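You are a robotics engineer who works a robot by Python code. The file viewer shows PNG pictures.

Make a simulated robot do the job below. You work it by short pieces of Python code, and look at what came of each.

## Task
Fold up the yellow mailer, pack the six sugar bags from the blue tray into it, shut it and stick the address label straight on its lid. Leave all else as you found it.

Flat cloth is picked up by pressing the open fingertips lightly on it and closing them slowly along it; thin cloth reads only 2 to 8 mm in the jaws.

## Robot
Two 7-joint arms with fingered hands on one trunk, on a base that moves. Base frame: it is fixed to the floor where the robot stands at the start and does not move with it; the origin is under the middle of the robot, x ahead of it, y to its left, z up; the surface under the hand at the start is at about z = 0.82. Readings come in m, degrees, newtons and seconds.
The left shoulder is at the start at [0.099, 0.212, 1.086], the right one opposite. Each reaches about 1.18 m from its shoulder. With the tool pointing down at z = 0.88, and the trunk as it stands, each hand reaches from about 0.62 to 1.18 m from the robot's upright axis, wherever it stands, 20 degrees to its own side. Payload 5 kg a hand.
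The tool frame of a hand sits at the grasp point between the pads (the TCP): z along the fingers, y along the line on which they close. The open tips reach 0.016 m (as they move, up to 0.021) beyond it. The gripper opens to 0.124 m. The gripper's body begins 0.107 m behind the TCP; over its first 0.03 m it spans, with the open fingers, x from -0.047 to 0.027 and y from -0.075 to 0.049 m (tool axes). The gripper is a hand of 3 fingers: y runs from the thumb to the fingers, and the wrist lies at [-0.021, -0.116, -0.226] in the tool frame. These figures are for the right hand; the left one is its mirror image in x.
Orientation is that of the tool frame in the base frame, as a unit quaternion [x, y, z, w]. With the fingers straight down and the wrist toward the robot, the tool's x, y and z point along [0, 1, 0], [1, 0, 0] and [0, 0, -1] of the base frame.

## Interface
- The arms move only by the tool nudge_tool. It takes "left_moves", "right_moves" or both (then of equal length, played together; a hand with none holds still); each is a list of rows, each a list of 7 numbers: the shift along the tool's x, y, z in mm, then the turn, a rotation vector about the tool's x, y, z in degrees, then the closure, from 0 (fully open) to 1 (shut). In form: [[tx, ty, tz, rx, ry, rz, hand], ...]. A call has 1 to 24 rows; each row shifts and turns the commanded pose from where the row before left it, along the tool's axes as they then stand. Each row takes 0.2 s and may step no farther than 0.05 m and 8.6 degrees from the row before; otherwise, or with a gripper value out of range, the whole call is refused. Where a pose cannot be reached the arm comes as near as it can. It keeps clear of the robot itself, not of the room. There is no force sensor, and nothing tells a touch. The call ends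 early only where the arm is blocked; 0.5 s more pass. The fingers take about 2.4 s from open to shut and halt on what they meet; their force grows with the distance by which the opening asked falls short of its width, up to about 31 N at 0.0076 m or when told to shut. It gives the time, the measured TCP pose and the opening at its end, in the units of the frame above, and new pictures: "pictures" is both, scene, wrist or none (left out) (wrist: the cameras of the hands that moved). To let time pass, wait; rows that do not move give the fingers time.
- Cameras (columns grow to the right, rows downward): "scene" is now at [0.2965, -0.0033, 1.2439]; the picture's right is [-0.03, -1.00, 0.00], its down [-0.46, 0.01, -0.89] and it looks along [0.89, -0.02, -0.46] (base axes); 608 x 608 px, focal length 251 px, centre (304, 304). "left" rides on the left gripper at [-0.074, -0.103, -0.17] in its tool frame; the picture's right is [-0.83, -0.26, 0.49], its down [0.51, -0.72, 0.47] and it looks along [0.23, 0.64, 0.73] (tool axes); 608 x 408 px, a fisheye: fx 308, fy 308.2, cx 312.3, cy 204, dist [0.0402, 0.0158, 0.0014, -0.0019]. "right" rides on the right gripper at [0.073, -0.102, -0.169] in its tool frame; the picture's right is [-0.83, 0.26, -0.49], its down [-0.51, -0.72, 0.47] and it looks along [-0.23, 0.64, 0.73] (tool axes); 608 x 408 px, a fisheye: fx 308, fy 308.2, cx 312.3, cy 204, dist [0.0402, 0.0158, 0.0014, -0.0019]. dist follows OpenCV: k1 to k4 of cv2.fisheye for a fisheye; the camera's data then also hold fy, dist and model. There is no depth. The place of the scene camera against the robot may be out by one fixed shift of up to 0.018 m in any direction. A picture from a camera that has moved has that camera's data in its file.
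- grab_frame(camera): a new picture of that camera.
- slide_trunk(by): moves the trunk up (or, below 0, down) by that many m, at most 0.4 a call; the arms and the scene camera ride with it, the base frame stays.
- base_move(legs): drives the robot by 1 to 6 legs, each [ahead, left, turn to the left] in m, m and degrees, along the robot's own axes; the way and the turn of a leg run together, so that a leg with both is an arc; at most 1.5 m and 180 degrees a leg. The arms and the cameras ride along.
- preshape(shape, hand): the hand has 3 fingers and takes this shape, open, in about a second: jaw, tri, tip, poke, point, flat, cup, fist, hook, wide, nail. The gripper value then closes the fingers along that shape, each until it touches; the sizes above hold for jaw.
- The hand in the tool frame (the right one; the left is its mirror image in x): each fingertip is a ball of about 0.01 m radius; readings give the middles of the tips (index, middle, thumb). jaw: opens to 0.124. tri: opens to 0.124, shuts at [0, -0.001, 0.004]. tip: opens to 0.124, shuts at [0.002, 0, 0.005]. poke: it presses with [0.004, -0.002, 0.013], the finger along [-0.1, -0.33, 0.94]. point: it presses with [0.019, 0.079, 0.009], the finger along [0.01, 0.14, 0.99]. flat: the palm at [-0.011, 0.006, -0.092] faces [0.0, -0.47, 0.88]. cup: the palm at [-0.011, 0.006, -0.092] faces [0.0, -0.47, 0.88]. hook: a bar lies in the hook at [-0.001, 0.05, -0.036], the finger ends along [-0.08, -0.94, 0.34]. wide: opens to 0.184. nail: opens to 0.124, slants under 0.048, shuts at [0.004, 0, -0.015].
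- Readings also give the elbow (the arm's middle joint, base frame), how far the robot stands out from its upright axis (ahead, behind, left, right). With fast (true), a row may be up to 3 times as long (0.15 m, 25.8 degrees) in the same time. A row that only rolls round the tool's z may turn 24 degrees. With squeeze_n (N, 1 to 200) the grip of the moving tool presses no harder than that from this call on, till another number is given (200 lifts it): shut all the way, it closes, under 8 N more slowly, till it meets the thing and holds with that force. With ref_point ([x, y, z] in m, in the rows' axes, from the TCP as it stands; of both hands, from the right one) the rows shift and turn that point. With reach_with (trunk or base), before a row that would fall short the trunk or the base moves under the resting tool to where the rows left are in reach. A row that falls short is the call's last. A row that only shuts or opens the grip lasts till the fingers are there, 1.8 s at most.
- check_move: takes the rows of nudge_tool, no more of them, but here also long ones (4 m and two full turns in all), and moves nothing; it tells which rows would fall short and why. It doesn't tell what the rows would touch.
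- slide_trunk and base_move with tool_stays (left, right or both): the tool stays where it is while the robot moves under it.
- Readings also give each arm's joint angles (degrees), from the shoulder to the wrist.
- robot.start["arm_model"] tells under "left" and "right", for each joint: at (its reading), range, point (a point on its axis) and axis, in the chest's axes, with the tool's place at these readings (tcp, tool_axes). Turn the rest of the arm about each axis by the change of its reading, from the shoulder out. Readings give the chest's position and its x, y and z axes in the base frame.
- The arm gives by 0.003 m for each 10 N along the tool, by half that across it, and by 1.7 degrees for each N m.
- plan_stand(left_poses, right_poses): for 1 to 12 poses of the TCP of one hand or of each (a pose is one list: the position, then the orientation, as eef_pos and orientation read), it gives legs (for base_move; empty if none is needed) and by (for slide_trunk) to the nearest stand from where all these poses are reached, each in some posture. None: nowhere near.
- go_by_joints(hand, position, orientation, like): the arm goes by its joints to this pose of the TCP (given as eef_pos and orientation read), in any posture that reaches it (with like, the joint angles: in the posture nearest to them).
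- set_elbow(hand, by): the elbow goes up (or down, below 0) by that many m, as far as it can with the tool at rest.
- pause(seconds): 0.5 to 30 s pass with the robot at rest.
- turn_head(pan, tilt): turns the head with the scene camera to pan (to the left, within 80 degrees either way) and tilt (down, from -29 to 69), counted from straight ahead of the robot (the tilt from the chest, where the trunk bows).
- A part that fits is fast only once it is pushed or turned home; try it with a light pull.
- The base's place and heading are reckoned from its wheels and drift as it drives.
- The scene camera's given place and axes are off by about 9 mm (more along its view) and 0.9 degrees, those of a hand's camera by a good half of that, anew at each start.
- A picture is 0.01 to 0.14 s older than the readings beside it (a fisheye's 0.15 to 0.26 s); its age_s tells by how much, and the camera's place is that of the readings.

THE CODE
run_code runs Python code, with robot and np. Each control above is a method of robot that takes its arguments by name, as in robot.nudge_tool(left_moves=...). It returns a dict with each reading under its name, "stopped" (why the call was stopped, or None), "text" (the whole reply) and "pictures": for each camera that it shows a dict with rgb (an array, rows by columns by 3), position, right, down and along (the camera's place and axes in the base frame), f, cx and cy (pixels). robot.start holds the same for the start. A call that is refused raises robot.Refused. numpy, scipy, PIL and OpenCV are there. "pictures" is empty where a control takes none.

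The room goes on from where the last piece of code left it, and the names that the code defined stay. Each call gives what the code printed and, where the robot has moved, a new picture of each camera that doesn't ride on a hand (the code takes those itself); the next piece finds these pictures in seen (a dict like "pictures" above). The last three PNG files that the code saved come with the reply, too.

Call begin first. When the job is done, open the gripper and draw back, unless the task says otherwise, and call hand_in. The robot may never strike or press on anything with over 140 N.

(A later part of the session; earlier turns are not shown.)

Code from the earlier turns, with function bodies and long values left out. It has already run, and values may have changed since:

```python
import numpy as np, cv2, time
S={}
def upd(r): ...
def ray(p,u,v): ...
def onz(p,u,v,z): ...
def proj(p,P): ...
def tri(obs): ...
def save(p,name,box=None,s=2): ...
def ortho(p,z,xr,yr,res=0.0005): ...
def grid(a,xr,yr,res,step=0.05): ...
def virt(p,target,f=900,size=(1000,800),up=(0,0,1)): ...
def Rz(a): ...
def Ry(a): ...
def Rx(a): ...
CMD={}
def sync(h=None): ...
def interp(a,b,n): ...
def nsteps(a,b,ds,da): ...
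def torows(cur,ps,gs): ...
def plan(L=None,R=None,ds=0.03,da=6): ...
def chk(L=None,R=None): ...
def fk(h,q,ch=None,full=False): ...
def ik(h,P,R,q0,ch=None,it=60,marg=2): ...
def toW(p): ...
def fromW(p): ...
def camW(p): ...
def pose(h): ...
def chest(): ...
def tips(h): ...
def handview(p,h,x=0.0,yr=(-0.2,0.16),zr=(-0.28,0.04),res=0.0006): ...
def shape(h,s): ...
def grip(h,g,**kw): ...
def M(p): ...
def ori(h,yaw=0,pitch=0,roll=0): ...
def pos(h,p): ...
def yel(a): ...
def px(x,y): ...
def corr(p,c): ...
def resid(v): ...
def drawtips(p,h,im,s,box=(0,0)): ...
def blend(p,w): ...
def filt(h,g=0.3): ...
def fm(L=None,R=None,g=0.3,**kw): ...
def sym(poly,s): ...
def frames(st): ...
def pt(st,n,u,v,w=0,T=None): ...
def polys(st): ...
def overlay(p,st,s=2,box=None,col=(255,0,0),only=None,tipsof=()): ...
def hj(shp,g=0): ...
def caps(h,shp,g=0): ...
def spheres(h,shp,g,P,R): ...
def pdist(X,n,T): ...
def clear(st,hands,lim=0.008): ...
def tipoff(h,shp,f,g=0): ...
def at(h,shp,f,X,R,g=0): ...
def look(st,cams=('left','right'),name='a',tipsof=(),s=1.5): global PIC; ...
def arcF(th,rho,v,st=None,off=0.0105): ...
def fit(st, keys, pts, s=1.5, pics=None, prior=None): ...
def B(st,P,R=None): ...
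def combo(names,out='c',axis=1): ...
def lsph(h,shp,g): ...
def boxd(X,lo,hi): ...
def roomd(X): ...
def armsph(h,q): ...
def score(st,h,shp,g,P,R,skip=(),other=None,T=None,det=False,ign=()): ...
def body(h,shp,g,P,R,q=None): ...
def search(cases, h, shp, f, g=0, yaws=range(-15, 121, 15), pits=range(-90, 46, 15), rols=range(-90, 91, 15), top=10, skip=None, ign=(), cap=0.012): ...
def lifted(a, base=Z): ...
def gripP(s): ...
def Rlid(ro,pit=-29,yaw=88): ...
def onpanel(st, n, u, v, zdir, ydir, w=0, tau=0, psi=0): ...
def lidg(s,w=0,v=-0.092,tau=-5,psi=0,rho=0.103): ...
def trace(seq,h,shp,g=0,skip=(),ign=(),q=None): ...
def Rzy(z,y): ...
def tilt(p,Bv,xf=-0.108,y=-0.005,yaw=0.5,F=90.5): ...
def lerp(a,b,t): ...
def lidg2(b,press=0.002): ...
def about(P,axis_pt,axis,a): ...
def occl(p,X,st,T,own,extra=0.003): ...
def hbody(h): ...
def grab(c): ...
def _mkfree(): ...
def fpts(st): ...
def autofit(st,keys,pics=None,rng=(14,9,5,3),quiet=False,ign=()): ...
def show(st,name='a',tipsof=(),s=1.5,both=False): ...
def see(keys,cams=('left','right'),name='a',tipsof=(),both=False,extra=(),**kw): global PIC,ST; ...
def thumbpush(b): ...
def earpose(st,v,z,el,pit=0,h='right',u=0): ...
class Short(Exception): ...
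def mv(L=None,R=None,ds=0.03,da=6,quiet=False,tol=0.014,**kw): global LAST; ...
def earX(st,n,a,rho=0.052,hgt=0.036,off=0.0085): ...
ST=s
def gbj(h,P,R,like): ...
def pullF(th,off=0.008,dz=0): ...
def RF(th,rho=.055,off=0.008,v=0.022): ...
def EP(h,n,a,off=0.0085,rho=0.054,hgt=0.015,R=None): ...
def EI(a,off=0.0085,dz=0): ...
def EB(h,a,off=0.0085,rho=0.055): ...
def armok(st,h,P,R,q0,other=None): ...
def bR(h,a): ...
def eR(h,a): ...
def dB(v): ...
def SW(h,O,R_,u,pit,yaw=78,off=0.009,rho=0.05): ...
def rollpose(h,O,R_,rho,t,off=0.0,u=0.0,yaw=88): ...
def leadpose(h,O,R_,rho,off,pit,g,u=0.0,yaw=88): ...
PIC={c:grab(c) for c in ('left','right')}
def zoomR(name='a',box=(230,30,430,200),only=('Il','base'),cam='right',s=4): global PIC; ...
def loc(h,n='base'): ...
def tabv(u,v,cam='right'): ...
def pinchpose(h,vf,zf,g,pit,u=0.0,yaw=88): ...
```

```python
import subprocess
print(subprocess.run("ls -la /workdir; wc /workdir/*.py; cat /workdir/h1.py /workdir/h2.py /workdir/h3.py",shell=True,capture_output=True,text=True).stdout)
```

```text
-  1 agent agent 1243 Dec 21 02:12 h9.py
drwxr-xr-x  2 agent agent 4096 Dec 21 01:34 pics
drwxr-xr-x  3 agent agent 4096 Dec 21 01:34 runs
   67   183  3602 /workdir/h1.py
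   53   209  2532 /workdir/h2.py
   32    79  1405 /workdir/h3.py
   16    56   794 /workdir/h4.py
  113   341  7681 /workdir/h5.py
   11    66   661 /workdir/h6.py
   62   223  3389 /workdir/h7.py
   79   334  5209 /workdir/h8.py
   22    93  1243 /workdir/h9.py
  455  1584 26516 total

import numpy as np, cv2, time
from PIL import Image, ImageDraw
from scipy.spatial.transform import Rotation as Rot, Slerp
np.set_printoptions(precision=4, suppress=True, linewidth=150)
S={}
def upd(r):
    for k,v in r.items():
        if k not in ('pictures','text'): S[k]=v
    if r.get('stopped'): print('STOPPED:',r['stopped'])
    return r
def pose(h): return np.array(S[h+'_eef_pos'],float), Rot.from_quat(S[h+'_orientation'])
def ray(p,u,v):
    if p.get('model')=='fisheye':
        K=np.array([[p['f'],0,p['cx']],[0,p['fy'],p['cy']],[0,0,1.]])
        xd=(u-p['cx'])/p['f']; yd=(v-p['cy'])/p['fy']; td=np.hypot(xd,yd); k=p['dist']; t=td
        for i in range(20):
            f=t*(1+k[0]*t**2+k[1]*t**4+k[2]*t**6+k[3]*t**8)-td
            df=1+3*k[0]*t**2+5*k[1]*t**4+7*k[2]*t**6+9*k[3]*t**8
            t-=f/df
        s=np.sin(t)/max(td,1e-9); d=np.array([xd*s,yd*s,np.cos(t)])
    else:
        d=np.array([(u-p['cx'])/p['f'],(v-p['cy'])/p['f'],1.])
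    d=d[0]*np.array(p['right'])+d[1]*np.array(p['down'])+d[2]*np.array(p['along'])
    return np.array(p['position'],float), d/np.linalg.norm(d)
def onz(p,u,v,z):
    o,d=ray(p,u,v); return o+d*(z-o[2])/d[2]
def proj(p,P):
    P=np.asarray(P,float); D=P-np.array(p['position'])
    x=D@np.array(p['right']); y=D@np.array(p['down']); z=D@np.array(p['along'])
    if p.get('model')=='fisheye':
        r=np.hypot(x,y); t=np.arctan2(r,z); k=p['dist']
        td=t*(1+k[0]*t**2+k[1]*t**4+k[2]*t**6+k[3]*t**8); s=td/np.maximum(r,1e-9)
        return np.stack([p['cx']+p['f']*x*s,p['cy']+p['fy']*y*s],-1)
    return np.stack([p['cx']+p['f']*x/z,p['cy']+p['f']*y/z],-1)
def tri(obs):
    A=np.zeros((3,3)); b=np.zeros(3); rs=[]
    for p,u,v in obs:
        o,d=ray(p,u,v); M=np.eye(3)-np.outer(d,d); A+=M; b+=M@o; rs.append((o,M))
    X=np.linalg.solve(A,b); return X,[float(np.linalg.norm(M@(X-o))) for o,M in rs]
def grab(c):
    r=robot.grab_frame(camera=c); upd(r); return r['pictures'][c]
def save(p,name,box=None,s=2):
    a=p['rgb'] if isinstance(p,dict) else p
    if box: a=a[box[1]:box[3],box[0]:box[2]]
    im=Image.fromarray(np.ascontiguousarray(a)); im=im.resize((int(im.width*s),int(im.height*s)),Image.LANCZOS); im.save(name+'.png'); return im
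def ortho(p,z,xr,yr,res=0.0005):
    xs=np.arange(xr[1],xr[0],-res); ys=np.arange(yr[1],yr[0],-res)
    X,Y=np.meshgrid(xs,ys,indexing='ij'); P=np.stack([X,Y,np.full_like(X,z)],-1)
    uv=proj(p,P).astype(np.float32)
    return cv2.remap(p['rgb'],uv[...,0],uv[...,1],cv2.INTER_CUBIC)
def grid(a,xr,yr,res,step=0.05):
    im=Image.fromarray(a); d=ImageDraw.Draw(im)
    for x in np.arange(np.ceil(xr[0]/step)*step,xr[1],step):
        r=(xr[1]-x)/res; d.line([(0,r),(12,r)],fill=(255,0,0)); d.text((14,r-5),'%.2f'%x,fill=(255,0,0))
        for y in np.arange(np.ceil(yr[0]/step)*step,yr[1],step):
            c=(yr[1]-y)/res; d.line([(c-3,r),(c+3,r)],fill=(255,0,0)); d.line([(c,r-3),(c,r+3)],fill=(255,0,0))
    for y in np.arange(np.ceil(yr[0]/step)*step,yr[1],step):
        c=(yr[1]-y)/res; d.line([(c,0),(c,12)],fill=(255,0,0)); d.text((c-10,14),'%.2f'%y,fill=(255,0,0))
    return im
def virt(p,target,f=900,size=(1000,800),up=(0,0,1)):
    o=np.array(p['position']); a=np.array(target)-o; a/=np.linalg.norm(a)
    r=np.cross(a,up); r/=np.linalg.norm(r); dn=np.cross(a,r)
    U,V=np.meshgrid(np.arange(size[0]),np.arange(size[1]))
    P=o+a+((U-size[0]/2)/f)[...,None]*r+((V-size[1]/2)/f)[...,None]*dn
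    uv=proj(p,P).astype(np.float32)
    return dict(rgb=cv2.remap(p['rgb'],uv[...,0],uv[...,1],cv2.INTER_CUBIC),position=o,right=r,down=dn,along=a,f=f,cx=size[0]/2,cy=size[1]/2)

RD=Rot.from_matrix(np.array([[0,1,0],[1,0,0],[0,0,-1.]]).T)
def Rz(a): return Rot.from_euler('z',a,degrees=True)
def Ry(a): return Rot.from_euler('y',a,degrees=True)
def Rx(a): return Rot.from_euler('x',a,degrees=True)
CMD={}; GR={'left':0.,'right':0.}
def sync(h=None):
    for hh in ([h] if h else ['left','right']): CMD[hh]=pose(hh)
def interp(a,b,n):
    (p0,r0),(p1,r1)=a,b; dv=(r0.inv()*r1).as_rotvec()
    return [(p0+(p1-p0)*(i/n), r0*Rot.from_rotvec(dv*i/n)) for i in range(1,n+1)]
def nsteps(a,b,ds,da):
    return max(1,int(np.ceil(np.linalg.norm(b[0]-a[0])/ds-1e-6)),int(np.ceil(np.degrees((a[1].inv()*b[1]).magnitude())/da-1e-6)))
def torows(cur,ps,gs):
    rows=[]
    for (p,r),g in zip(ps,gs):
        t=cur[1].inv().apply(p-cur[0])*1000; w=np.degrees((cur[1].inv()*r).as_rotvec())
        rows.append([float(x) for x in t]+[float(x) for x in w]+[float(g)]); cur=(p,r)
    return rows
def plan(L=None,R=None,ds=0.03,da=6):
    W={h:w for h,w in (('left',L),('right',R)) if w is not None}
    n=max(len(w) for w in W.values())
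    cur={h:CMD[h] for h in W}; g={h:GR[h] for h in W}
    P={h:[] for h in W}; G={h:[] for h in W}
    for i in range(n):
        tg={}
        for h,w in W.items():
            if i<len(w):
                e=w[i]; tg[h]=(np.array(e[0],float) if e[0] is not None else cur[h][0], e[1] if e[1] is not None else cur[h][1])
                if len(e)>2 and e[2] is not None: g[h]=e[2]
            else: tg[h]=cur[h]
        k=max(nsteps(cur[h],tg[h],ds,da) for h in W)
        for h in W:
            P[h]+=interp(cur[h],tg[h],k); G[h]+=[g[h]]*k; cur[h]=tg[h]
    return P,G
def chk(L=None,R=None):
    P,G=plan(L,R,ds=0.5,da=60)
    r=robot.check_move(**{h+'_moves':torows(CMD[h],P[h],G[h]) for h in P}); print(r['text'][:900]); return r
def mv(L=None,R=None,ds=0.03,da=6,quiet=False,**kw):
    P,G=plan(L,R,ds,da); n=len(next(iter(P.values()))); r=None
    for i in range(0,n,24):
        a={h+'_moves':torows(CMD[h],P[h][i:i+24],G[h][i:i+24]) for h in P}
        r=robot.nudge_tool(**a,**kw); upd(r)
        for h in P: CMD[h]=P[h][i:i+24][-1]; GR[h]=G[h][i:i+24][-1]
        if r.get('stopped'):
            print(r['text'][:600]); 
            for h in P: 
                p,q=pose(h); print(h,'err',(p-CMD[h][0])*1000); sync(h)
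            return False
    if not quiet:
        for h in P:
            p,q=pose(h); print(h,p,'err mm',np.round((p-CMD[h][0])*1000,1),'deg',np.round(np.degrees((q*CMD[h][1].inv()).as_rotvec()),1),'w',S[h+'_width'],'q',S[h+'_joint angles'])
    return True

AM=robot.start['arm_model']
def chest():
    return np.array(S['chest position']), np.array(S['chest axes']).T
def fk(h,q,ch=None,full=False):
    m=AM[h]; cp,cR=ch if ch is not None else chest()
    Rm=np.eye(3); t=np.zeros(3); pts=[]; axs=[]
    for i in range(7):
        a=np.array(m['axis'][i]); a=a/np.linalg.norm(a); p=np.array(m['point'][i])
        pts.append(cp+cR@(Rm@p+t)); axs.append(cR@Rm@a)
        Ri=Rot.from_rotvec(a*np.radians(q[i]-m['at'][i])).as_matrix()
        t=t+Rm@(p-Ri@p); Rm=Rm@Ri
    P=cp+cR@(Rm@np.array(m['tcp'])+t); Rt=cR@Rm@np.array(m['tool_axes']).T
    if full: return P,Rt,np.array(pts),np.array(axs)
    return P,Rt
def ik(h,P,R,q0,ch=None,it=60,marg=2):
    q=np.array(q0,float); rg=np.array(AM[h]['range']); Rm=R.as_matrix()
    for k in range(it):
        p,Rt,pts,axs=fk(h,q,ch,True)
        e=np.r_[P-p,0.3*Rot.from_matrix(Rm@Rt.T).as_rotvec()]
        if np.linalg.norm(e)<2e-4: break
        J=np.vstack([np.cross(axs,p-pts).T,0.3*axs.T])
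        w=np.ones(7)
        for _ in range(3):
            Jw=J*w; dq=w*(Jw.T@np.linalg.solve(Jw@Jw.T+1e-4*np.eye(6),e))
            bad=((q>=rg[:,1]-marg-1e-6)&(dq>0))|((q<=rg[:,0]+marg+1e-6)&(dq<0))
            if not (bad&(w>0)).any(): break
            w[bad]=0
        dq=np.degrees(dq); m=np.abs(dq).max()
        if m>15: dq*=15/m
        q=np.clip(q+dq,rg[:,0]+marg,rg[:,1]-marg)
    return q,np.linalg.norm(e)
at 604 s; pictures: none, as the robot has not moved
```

```python
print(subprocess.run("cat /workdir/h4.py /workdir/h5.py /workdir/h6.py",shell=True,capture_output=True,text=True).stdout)
```

```text
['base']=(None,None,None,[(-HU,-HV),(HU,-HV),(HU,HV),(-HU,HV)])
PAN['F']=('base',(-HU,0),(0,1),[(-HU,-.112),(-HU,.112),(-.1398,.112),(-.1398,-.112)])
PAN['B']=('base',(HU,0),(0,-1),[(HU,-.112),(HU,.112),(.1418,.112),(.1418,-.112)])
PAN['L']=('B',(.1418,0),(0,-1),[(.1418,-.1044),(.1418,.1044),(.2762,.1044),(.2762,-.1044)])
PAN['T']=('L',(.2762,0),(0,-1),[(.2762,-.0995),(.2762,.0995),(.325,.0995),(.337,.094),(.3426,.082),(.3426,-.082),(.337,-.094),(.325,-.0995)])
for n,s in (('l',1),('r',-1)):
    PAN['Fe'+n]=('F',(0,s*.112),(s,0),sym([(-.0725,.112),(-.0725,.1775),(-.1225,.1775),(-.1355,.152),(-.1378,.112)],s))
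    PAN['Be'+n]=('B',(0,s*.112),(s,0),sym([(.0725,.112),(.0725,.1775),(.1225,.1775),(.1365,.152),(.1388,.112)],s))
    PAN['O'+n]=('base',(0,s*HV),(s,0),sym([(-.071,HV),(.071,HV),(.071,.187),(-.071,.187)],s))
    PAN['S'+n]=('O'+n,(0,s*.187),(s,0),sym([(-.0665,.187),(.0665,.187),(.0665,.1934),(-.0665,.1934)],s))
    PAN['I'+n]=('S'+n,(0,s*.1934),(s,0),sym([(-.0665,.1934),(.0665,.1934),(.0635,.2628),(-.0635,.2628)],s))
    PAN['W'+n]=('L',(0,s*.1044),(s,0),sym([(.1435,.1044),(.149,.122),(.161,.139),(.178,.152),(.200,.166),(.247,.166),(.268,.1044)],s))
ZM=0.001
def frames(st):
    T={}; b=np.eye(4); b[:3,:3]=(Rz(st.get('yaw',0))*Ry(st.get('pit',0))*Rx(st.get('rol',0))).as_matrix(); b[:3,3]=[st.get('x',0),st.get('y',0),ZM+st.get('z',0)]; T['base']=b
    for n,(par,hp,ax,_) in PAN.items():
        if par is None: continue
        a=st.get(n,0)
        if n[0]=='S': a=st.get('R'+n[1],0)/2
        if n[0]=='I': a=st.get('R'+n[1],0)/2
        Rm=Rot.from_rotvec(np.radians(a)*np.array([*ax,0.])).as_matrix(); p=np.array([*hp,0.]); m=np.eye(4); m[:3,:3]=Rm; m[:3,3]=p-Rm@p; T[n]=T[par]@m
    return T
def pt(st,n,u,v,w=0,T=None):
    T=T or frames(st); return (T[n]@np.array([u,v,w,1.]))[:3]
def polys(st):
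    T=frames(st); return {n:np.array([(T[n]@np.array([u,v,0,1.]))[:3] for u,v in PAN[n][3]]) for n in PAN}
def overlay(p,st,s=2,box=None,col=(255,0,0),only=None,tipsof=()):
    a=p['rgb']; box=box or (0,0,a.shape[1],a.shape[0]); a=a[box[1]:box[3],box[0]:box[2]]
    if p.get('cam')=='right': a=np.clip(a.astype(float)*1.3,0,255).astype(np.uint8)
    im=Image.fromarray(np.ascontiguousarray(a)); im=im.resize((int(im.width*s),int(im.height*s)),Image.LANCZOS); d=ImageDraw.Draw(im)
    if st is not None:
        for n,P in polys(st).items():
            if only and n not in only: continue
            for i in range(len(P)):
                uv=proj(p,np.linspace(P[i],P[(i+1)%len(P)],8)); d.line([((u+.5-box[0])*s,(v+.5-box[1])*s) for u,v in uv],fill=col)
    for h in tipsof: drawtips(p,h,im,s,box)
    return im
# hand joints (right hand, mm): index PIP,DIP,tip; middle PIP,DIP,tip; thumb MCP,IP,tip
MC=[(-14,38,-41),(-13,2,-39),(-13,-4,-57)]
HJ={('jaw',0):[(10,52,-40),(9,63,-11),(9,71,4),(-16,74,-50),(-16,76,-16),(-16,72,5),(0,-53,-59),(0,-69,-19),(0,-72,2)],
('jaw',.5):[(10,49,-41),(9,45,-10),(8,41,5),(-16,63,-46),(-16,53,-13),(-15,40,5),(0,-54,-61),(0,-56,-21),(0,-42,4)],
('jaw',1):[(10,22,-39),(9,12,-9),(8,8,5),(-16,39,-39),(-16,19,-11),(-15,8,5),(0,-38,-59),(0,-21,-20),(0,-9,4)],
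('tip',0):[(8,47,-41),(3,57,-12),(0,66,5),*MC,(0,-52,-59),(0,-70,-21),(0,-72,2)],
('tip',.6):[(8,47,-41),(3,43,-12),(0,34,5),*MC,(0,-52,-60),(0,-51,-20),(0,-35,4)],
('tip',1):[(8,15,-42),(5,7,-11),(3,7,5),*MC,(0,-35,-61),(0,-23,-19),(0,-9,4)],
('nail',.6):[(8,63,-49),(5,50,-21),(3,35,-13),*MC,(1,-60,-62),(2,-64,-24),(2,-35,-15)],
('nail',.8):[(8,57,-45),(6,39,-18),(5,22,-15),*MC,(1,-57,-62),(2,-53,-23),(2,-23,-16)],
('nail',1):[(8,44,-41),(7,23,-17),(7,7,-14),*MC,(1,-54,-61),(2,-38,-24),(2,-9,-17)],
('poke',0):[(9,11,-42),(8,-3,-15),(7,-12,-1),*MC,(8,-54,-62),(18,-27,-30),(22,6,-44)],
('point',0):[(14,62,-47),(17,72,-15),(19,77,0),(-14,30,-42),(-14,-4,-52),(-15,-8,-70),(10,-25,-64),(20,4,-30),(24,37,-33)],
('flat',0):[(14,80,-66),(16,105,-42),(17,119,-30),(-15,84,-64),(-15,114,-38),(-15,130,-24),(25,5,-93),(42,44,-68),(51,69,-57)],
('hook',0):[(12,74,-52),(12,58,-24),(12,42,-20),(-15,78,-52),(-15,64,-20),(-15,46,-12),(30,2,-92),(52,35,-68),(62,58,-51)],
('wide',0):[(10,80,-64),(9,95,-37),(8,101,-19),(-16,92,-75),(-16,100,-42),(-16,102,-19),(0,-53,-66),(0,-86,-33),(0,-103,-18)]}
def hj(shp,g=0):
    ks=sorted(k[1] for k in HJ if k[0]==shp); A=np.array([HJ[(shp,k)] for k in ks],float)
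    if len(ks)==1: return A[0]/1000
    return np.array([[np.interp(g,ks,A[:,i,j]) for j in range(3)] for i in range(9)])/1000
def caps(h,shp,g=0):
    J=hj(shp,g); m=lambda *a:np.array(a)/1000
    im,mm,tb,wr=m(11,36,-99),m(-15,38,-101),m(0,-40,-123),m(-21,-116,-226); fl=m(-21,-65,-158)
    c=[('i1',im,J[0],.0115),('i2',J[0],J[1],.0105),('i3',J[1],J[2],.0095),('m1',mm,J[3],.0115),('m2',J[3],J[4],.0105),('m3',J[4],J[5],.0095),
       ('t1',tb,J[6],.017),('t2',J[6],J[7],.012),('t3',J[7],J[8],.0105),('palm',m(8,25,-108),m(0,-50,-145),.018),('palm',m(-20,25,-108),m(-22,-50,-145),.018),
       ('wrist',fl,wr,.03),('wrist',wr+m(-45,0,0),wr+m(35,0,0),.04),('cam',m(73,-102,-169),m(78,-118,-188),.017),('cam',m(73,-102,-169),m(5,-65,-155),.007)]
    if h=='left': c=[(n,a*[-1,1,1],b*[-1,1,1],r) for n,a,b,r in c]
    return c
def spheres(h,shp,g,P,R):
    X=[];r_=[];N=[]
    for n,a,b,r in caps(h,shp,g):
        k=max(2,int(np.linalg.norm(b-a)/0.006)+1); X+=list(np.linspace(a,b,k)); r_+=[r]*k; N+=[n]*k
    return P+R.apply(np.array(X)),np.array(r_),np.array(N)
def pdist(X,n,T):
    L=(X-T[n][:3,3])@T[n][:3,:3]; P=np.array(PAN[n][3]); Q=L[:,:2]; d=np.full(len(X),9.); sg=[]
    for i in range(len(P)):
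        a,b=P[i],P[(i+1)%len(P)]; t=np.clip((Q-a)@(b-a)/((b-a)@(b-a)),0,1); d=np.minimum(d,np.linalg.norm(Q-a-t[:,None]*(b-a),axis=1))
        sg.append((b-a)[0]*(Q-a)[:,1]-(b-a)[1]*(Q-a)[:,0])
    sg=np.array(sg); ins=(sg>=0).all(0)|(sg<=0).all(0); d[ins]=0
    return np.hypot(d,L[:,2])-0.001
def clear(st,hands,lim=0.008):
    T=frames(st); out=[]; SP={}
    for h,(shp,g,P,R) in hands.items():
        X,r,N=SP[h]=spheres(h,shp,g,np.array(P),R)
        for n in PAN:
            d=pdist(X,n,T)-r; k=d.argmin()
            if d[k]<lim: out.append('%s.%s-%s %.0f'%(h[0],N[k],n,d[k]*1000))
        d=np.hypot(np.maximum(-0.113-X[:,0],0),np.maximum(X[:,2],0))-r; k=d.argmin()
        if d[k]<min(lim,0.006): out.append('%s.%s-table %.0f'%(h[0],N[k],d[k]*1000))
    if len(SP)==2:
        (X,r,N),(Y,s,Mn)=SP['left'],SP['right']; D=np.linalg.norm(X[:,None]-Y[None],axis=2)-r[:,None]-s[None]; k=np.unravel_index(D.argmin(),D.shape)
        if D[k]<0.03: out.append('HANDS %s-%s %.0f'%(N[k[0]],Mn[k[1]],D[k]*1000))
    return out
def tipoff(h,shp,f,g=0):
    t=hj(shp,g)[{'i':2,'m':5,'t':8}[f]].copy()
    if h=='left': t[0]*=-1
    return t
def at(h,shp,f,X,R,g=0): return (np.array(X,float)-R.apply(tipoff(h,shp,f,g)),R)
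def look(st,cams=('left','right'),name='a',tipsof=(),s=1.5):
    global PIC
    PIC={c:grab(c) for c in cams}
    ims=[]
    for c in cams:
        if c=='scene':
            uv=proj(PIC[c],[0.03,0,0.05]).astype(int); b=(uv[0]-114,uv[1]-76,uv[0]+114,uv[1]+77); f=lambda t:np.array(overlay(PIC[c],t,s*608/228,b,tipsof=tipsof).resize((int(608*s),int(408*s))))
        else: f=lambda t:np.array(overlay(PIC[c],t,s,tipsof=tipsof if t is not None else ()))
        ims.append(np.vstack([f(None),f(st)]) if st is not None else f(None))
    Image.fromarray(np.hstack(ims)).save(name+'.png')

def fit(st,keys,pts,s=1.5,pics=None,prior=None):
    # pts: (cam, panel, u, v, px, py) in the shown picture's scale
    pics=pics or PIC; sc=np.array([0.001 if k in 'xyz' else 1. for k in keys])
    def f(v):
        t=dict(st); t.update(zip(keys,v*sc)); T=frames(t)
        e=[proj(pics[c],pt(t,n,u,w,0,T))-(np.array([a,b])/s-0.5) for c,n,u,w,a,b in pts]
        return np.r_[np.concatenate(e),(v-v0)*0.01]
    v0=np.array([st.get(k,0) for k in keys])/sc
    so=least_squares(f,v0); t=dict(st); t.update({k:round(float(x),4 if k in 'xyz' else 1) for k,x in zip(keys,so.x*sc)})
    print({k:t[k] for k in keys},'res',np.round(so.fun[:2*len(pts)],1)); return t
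at 604 s; pictures: none, as the robot has not moved
```

```python
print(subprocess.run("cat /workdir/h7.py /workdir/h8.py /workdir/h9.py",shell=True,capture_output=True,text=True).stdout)
print(ST)
for n in ['SCH','RS','LD']:
    print(n, globals().get(n))
```

```text
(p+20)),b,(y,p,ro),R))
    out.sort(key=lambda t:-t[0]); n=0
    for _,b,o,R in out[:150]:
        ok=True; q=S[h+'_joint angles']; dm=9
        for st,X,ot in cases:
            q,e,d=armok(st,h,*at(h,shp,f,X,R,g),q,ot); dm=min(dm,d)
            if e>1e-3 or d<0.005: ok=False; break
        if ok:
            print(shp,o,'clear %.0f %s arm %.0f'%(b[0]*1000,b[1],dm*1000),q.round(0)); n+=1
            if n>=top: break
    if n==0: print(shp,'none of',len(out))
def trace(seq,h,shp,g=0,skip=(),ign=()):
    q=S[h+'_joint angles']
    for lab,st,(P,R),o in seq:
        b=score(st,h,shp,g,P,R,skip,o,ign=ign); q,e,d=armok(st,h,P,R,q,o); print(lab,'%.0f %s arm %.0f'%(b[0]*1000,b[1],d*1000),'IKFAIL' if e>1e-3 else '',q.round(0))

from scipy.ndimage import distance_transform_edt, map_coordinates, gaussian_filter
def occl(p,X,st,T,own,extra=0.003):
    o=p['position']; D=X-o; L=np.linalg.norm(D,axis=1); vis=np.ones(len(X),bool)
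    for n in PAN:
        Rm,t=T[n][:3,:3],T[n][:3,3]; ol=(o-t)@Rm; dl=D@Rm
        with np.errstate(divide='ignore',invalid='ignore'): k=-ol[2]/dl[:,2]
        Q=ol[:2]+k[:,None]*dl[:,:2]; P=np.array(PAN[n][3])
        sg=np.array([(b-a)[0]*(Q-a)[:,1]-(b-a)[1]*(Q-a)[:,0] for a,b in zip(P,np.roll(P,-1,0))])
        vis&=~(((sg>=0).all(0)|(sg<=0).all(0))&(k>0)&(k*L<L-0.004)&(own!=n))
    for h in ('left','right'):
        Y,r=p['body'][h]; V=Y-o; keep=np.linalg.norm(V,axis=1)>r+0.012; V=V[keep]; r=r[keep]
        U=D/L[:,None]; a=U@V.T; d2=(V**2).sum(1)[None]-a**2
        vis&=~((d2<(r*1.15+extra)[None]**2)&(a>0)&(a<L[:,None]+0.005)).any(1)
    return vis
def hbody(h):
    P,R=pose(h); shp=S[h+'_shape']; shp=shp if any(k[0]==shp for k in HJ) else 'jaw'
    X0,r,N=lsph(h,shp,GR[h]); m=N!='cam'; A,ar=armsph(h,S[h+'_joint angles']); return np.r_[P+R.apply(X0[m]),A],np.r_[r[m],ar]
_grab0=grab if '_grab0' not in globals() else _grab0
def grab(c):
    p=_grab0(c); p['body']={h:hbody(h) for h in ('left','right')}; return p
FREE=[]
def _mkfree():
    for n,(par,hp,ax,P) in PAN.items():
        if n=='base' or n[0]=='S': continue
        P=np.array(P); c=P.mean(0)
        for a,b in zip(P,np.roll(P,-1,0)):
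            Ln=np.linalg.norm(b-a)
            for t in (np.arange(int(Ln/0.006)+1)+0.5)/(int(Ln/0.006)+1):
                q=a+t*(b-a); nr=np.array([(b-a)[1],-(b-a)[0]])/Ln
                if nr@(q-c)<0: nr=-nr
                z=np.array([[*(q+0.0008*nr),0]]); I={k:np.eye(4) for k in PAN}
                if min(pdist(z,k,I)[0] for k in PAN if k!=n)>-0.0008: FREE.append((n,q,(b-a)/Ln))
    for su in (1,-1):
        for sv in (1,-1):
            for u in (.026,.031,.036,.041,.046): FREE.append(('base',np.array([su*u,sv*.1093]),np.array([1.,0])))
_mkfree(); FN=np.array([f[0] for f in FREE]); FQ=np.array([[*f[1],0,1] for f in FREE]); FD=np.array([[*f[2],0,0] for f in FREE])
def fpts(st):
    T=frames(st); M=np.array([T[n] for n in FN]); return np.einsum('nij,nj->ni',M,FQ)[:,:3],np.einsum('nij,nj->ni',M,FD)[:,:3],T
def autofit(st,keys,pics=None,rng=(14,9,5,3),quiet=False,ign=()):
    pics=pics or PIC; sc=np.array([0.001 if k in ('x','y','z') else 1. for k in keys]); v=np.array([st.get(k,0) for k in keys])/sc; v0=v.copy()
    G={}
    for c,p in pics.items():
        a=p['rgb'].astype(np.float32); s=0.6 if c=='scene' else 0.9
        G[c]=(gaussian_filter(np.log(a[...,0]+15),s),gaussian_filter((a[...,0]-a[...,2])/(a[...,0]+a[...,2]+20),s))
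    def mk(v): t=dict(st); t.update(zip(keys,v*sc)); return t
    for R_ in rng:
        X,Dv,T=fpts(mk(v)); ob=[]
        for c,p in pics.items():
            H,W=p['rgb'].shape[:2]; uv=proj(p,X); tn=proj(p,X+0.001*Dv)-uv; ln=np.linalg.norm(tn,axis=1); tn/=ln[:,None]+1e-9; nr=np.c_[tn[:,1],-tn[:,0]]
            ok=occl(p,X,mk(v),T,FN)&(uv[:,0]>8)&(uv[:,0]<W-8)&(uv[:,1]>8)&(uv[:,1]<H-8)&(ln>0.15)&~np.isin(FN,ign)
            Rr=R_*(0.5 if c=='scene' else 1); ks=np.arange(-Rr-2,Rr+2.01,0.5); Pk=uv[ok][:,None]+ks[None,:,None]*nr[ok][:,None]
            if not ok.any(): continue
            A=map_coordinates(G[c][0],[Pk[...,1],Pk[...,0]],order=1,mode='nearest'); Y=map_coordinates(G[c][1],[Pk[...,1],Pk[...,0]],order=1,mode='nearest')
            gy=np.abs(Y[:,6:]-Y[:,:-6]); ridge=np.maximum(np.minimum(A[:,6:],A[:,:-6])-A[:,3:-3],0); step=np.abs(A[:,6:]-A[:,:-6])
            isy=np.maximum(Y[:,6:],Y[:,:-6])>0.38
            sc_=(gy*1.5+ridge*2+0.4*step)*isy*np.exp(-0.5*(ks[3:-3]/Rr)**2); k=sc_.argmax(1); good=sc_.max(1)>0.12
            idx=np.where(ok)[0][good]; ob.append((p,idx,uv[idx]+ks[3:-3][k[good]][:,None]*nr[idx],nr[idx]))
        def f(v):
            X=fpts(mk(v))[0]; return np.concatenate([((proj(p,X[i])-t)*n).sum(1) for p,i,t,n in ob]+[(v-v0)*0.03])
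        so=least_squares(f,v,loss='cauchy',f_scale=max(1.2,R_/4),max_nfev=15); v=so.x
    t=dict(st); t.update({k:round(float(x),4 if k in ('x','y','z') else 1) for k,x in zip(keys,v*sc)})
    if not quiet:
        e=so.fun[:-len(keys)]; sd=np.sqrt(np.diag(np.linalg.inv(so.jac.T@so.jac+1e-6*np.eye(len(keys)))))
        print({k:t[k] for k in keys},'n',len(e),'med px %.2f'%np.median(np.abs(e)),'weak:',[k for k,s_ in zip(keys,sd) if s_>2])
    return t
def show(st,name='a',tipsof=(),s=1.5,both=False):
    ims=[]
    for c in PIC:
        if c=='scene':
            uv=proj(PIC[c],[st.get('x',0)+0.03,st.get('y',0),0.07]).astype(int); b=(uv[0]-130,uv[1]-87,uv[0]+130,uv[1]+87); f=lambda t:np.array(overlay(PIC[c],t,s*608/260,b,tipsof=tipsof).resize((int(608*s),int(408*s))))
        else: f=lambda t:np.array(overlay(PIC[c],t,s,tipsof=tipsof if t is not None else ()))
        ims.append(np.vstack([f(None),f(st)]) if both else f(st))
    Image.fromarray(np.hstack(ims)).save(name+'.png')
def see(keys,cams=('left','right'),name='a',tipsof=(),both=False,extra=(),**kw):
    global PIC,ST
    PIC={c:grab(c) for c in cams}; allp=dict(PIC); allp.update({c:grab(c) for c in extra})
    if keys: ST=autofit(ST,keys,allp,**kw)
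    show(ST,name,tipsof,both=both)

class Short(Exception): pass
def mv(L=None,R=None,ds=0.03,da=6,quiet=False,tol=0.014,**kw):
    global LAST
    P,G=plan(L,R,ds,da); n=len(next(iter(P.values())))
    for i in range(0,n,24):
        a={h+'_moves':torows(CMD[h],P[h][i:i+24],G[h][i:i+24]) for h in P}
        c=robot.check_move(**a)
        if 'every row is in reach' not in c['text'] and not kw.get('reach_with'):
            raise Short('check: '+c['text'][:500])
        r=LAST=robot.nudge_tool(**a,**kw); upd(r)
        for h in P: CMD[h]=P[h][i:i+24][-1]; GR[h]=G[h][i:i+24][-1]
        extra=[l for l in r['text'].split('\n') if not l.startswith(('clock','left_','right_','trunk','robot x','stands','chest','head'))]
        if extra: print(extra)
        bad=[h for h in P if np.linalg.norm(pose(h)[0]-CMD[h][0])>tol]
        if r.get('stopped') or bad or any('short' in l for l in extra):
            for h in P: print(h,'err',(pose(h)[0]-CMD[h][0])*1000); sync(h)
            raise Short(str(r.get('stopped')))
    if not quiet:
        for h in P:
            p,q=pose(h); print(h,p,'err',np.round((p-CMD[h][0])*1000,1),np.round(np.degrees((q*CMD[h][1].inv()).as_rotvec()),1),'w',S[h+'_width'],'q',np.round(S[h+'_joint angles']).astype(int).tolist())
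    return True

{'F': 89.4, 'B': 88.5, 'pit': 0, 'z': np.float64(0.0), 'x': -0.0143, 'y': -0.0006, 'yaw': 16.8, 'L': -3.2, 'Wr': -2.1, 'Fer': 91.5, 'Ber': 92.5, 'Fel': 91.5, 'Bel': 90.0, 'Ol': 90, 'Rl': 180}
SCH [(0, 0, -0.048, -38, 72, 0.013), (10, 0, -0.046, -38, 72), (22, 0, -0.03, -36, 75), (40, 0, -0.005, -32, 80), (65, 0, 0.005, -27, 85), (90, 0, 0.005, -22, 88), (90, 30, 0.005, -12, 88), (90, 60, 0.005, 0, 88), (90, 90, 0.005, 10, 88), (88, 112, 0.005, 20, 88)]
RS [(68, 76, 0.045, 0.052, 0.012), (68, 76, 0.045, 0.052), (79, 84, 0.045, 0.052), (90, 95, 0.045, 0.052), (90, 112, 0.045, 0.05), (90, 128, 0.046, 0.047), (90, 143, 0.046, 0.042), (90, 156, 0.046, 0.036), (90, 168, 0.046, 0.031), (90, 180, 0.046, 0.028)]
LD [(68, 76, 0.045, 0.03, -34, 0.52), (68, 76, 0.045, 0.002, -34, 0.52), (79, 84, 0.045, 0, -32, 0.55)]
at 604 s; pictures: none, as the robot has not moved
```

```python
import inspect
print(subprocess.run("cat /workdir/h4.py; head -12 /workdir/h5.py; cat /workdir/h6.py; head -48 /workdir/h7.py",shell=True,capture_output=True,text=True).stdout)
```

```text
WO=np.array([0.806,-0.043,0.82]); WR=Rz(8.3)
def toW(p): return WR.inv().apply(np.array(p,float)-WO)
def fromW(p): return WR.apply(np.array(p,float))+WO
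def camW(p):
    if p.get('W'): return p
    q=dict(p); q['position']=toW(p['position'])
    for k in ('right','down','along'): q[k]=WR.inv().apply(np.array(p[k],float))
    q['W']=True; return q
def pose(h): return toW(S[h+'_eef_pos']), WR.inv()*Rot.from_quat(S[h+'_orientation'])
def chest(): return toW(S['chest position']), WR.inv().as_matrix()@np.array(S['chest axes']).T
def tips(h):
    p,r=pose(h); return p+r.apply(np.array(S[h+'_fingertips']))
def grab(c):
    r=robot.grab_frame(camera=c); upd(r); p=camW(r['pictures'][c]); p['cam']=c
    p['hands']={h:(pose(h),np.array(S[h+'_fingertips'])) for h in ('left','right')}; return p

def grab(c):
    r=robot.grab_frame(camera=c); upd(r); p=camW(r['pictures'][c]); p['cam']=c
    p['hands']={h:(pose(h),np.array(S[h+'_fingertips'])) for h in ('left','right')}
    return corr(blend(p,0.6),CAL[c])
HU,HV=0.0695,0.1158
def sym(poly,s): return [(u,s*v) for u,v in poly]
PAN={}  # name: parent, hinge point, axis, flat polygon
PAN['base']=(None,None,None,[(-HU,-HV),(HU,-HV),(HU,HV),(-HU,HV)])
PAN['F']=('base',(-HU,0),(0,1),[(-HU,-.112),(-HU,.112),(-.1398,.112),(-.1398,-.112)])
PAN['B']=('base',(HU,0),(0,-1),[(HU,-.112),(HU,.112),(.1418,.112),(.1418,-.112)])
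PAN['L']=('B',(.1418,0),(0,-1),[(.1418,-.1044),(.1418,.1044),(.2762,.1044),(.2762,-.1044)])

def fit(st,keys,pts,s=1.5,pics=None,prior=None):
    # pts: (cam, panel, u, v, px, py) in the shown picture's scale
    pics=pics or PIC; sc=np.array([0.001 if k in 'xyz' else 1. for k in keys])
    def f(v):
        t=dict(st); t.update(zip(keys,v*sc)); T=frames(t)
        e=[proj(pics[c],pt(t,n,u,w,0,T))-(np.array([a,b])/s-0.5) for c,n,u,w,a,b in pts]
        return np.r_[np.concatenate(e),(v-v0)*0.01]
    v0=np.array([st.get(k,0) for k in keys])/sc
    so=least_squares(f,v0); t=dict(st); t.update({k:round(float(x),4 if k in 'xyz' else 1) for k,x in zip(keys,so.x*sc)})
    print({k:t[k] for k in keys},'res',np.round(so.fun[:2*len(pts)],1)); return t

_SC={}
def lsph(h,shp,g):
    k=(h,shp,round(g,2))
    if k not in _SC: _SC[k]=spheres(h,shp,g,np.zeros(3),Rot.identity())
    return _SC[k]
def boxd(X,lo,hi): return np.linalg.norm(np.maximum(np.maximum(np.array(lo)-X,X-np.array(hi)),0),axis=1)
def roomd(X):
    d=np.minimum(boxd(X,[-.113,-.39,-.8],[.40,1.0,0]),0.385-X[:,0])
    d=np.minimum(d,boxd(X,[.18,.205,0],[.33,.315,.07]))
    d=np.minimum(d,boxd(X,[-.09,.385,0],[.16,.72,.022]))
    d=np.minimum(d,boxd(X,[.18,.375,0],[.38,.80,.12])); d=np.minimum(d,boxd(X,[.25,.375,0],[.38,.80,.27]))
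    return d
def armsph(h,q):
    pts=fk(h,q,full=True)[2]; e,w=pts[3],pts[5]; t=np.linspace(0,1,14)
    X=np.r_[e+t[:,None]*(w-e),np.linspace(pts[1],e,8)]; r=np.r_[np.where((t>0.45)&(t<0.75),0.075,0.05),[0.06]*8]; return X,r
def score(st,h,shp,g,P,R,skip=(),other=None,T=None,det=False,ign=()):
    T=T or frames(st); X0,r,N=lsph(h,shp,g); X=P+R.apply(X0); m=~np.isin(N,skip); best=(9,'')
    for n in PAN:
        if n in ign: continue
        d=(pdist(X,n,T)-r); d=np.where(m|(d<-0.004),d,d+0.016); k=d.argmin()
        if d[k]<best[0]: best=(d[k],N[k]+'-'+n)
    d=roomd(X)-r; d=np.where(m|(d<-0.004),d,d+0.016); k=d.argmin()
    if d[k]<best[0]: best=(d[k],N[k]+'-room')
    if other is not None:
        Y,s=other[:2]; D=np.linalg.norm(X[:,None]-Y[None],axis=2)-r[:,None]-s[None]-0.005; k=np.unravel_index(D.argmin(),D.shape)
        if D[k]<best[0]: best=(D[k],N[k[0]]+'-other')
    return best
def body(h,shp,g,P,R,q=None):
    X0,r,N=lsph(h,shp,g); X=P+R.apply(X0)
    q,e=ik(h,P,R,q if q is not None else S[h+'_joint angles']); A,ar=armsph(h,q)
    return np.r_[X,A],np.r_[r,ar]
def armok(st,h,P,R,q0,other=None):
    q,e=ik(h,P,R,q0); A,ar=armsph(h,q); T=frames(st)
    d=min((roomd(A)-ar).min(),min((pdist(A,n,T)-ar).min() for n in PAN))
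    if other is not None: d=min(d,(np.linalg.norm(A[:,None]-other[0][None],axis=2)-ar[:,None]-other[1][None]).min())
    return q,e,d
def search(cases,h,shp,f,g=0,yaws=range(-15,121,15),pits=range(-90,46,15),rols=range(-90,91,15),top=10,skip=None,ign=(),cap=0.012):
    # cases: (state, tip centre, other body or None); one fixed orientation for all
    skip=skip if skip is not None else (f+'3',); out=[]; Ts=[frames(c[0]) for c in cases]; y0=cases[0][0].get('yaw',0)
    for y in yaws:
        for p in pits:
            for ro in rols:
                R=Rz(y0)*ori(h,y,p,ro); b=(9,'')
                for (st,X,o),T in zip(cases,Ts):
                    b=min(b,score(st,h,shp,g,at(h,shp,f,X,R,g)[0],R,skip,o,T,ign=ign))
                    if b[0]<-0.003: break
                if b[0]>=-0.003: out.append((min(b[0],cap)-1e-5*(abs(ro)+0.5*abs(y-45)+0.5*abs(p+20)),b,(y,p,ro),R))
at 604 s; pictures: none, as the robot has not moved
```

```python
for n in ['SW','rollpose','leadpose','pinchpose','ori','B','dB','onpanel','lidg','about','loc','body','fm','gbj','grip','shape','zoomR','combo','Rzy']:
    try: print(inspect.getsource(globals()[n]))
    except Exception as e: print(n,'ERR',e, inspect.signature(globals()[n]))
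see([],('left','right','scene'),'a')
p=PIC['scene']; save(p,'b',None,2)
```

```text
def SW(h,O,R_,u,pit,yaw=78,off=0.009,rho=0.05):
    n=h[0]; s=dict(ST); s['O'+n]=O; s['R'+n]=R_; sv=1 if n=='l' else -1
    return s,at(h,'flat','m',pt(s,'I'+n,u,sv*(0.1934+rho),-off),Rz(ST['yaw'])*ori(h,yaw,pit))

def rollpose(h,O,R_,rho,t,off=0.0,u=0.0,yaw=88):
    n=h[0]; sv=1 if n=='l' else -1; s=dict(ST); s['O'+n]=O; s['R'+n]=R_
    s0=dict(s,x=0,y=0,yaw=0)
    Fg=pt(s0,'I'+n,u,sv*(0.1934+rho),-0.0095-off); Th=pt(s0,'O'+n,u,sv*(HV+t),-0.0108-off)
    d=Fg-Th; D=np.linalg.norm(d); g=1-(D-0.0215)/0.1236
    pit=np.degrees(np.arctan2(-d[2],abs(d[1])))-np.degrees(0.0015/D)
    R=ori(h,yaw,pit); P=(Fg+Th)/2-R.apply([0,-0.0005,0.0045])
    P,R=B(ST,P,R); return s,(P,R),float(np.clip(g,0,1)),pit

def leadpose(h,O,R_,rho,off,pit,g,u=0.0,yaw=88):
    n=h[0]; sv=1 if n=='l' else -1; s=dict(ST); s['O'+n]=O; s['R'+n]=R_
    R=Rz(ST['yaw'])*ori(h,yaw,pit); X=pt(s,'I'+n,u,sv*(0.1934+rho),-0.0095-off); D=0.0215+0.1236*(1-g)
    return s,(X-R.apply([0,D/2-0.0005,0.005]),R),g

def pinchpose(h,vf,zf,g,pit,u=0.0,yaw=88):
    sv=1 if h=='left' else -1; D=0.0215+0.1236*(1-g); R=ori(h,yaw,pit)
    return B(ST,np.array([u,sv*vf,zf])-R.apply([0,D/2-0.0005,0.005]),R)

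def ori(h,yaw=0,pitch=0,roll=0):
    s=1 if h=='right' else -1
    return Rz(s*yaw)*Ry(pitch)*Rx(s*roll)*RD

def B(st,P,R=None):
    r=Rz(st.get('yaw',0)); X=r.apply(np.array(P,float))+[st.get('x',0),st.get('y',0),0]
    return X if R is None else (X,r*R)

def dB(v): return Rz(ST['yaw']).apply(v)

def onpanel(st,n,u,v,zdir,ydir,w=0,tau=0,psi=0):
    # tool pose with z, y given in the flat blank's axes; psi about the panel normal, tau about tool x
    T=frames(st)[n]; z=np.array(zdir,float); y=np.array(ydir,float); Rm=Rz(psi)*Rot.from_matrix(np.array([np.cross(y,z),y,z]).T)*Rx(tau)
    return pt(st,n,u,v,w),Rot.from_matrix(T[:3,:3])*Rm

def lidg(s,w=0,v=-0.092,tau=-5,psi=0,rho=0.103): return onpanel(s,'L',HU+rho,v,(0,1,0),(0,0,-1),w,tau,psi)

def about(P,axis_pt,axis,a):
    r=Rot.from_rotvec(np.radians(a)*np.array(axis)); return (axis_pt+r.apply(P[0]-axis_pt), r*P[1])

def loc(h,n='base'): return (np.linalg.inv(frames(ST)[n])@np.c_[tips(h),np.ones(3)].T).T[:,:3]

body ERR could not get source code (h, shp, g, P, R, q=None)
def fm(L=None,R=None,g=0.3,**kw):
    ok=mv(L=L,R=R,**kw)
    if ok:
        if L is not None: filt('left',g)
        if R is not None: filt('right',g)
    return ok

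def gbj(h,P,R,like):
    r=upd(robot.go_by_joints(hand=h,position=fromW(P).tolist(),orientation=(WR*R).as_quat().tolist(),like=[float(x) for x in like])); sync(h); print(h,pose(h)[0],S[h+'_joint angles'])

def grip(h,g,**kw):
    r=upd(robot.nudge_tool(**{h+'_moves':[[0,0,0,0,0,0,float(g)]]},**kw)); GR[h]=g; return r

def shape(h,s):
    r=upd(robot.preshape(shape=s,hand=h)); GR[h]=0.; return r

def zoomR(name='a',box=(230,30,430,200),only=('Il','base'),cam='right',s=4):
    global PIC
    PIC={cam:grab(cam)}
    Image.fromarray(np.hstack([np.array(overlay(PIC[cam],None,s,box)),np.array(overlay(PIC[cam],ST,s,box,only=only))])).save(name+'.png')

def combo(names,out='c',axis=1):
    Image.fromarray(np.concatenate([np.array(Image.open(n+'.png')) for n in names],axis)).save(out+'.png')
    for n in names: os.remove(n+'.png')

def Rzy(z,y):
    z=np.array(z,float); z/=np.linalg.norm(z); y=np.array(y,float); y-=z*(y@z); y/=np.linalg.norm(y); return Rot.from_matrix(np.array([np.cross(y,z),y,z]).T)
at 604 s; pictures: b.png
```

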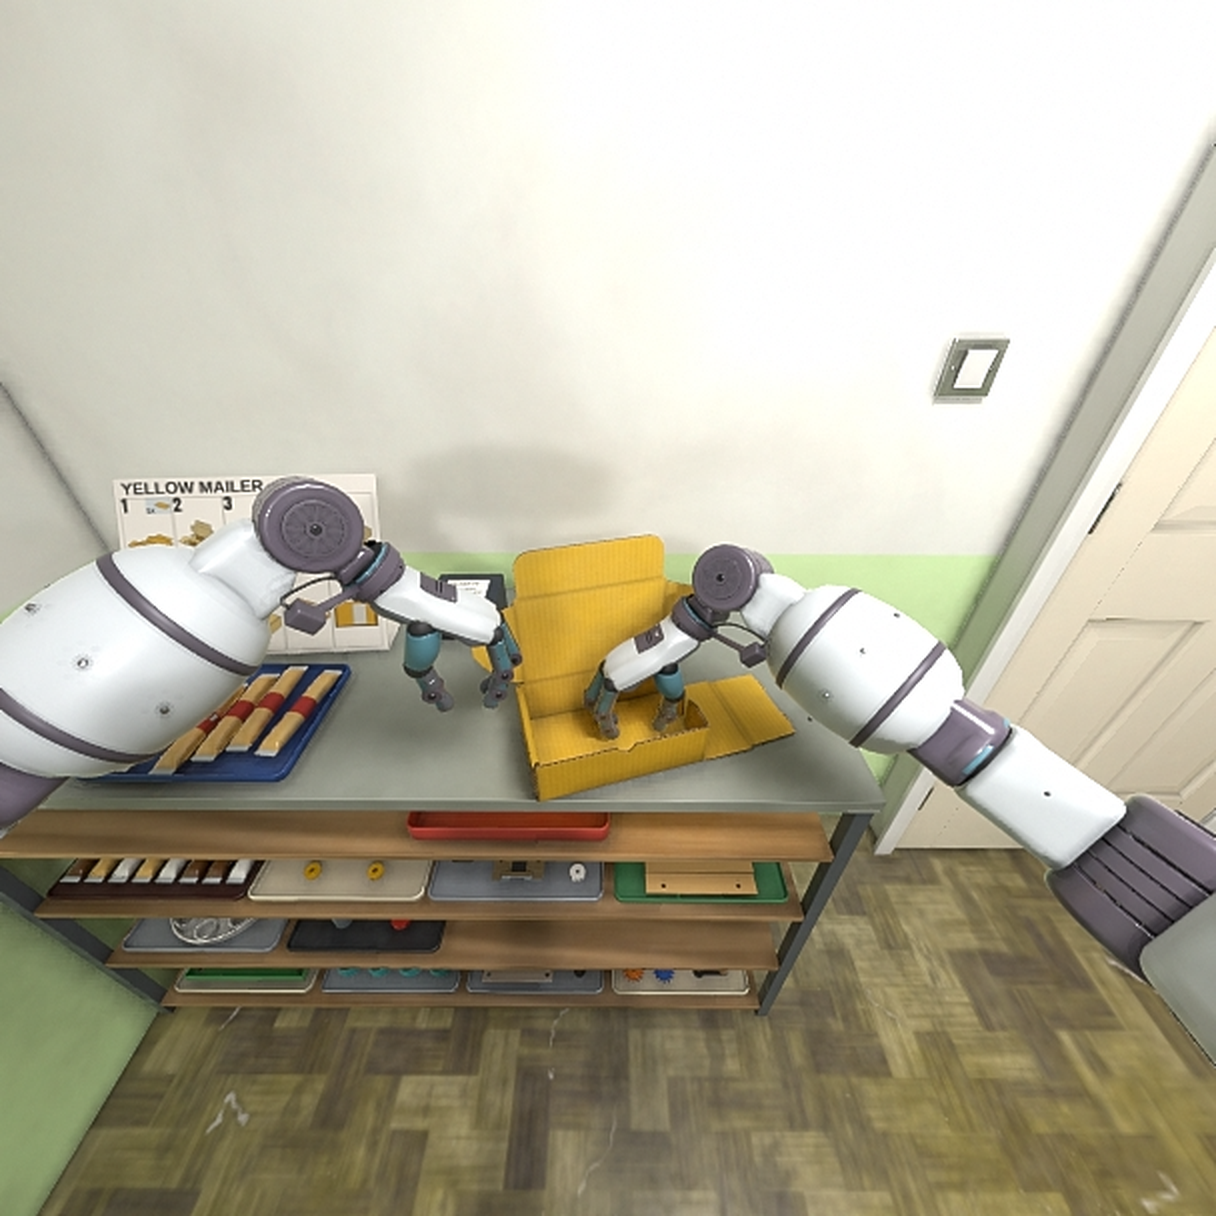

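```python
see([],('left','right'),'a',both=True)
print(S.keys())
```

```text
dict_keys(['stopped', 'clock', 'left_eef_pos', 'left_orientation', 'left_width', 'left_shape', 'left_fingertips', 'left_joint angles', 'left_elbow', 'right_eef_pos', 'right_orientation', 'right_width', 'right_shape', 'right_fingertips', 'right_joint angles', 'right_elbow', 'trunk travel left (down, up)', 'robot x, y, heading', 'stands out', 'chest position', 'chest axes', 'head pan, tilt', 'arm_model', 'taken', "left joints allow a turn about the tool's z of", "right joints allow a turn about the tool's z of", 'right hand out of reach, approached as far as the arm can'])
at 604 s; pictures: a.png
```

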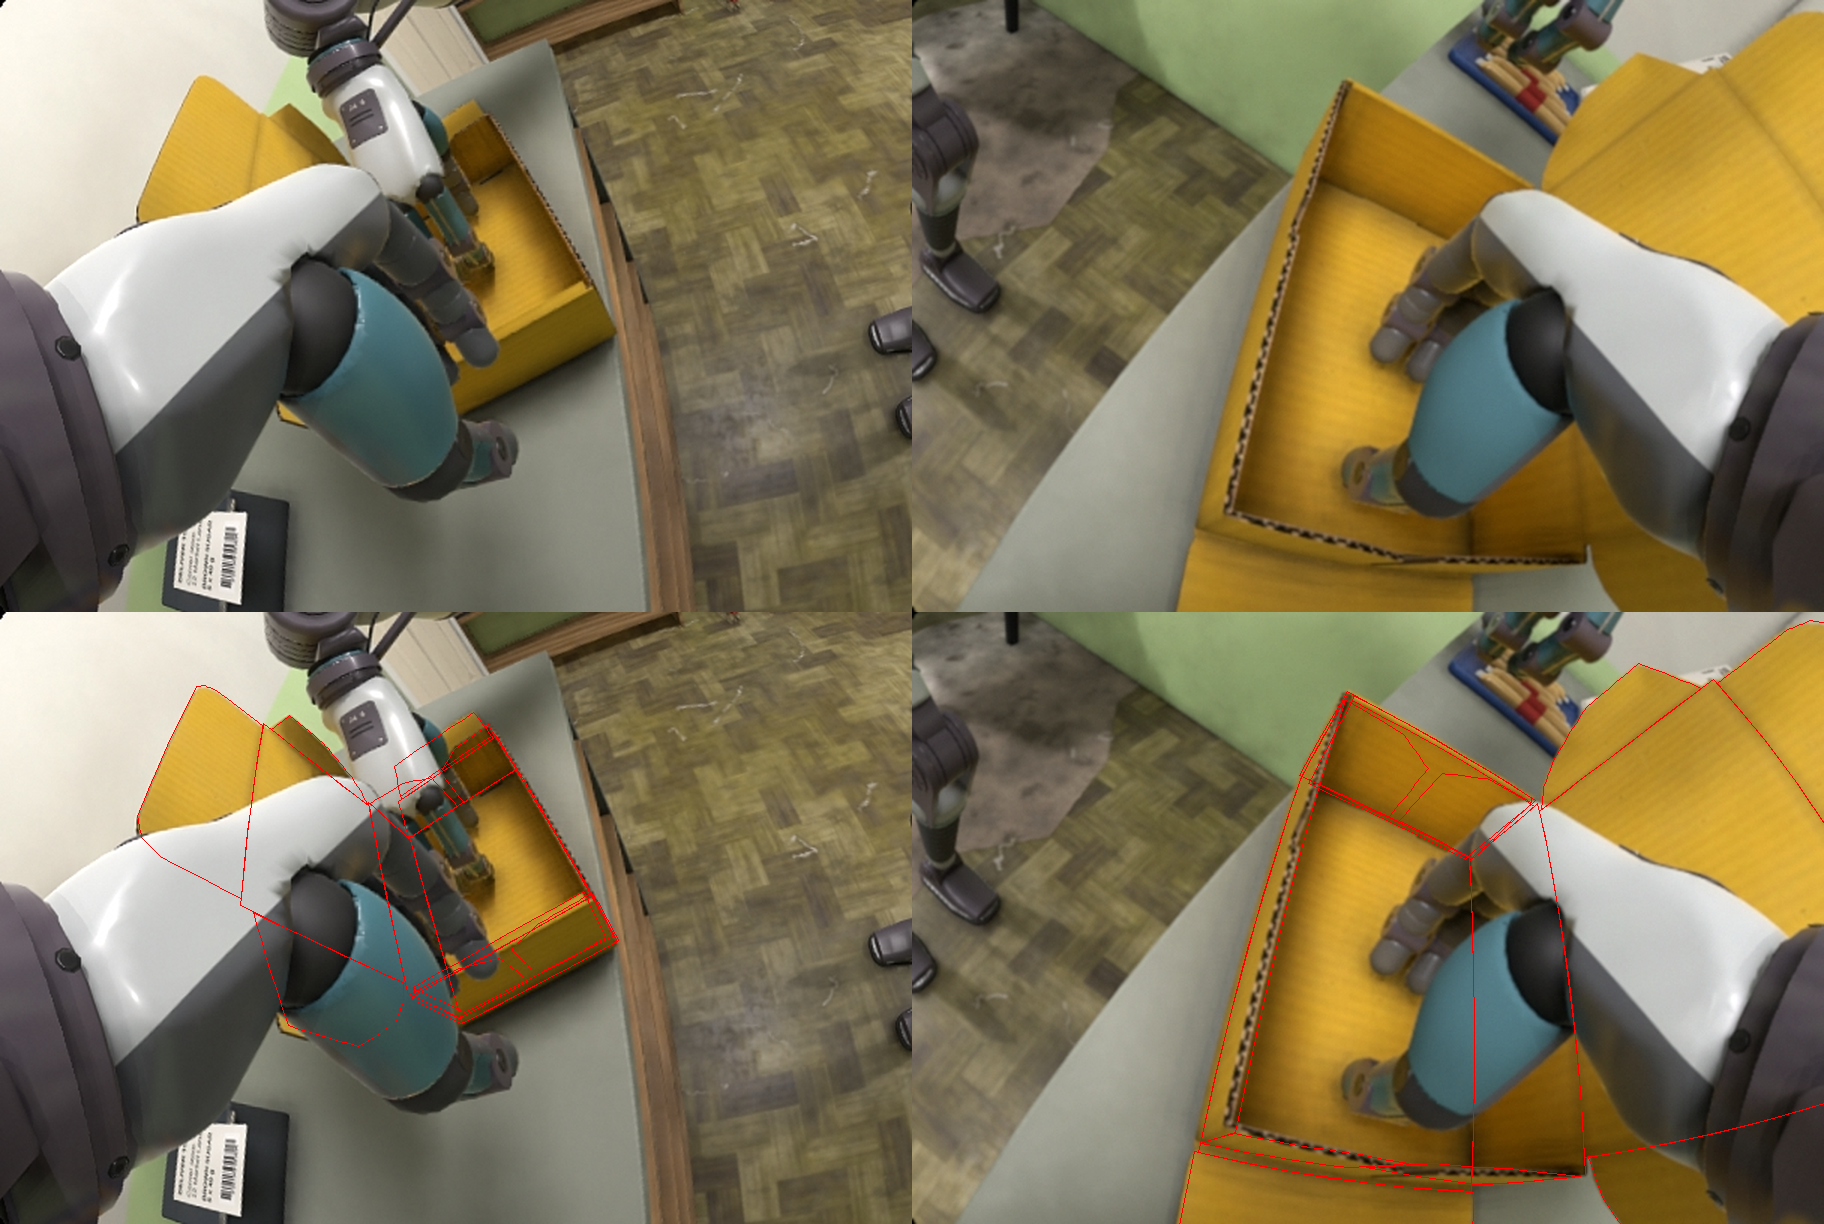

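```python
P,R=CMD['right']
seq=[('up%d'%i,ST,(P+[0,0,z],R),None) for i,z in enumerate((0.02,0.05,0.08,0.12))]
Pfree=(np.array([-0.08,-0.25,0.14]),ori('right',65,0))
seq+=[('f%d'%i,ST,e,None) for i,e in enumerate(interp((P+[0,0,0.12],R),Pfree,4))]
trace(seq,'right','jaw',0.62)
# left pinch of the left wall
def wallpinch(h,st,z=0.045,u=0.0,yaw=88,pit=0):
    sv=1 if h=='left' else -1
    return B(st,[u,sv*0.1125,z],ori(h,yaw,pit))
seq=[('pre',ST,wallpinch('left',ST,0.12),None),('in',ST,wallpinch('left',ST),None)]
for yw in (10,0,-8,-16):
    s=dict(ST,yaw=yw); seq.append((str(yw),s,wallpinch('left',s),None))
trace(seq,'left','jaw',0.75)
```

```text
up0 14 t2-Fer arm 52  [ 82.  29. -54.  88.  86. -80. -50.]
up1 23 t2-Fer arm 56  [ 84.  29. -53.  89.  87. -81. -48.]
up2 33 m1-L arm 66  [ 85.  30. -52.  90.  88. -83. -46.]
up3 37 m1-L arm 88  [ 88.  29. -51.  90.  89. -85. -44.]
f0 50 t3-Fer arm 144  [ 85.  37. -49.  97.  89. -83. -38.]
f1 50 i3-F arm 204  [ 82.  44. -46. 103.  88. -80. -33.]
f2 60 i3-F arm 249  [ 78.  51. -43. 108.  88. -77. -29.]
f3 101 i3-F arm 272  [ 74.  58. -40. 111.  89. -74. -25.]
pre 37 m3-Sl arm 120  [ 76.  42. -42. 108.  78. -79. -21.]
in 10 m3-Il arm 77  [ 71.  42. -43. 106.  75. -74. -25.]
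10 10 m3-Il arm 77  [ 73.  40. -44. 101.  80. -76. -34.]
0 10 m3-Il arm 77  [ 76.  38. -45.  95.  85. -80. -46.]
-8 10 m3-Il arm 77  [ 79.  35. -46.  89.  88. -85. -56.]
-16 10 m3-Il arm 77  [ 81.  32. -48.  83.  91. -89. -65.]
at 604 s; pictures: none, as the robot has not moved
```

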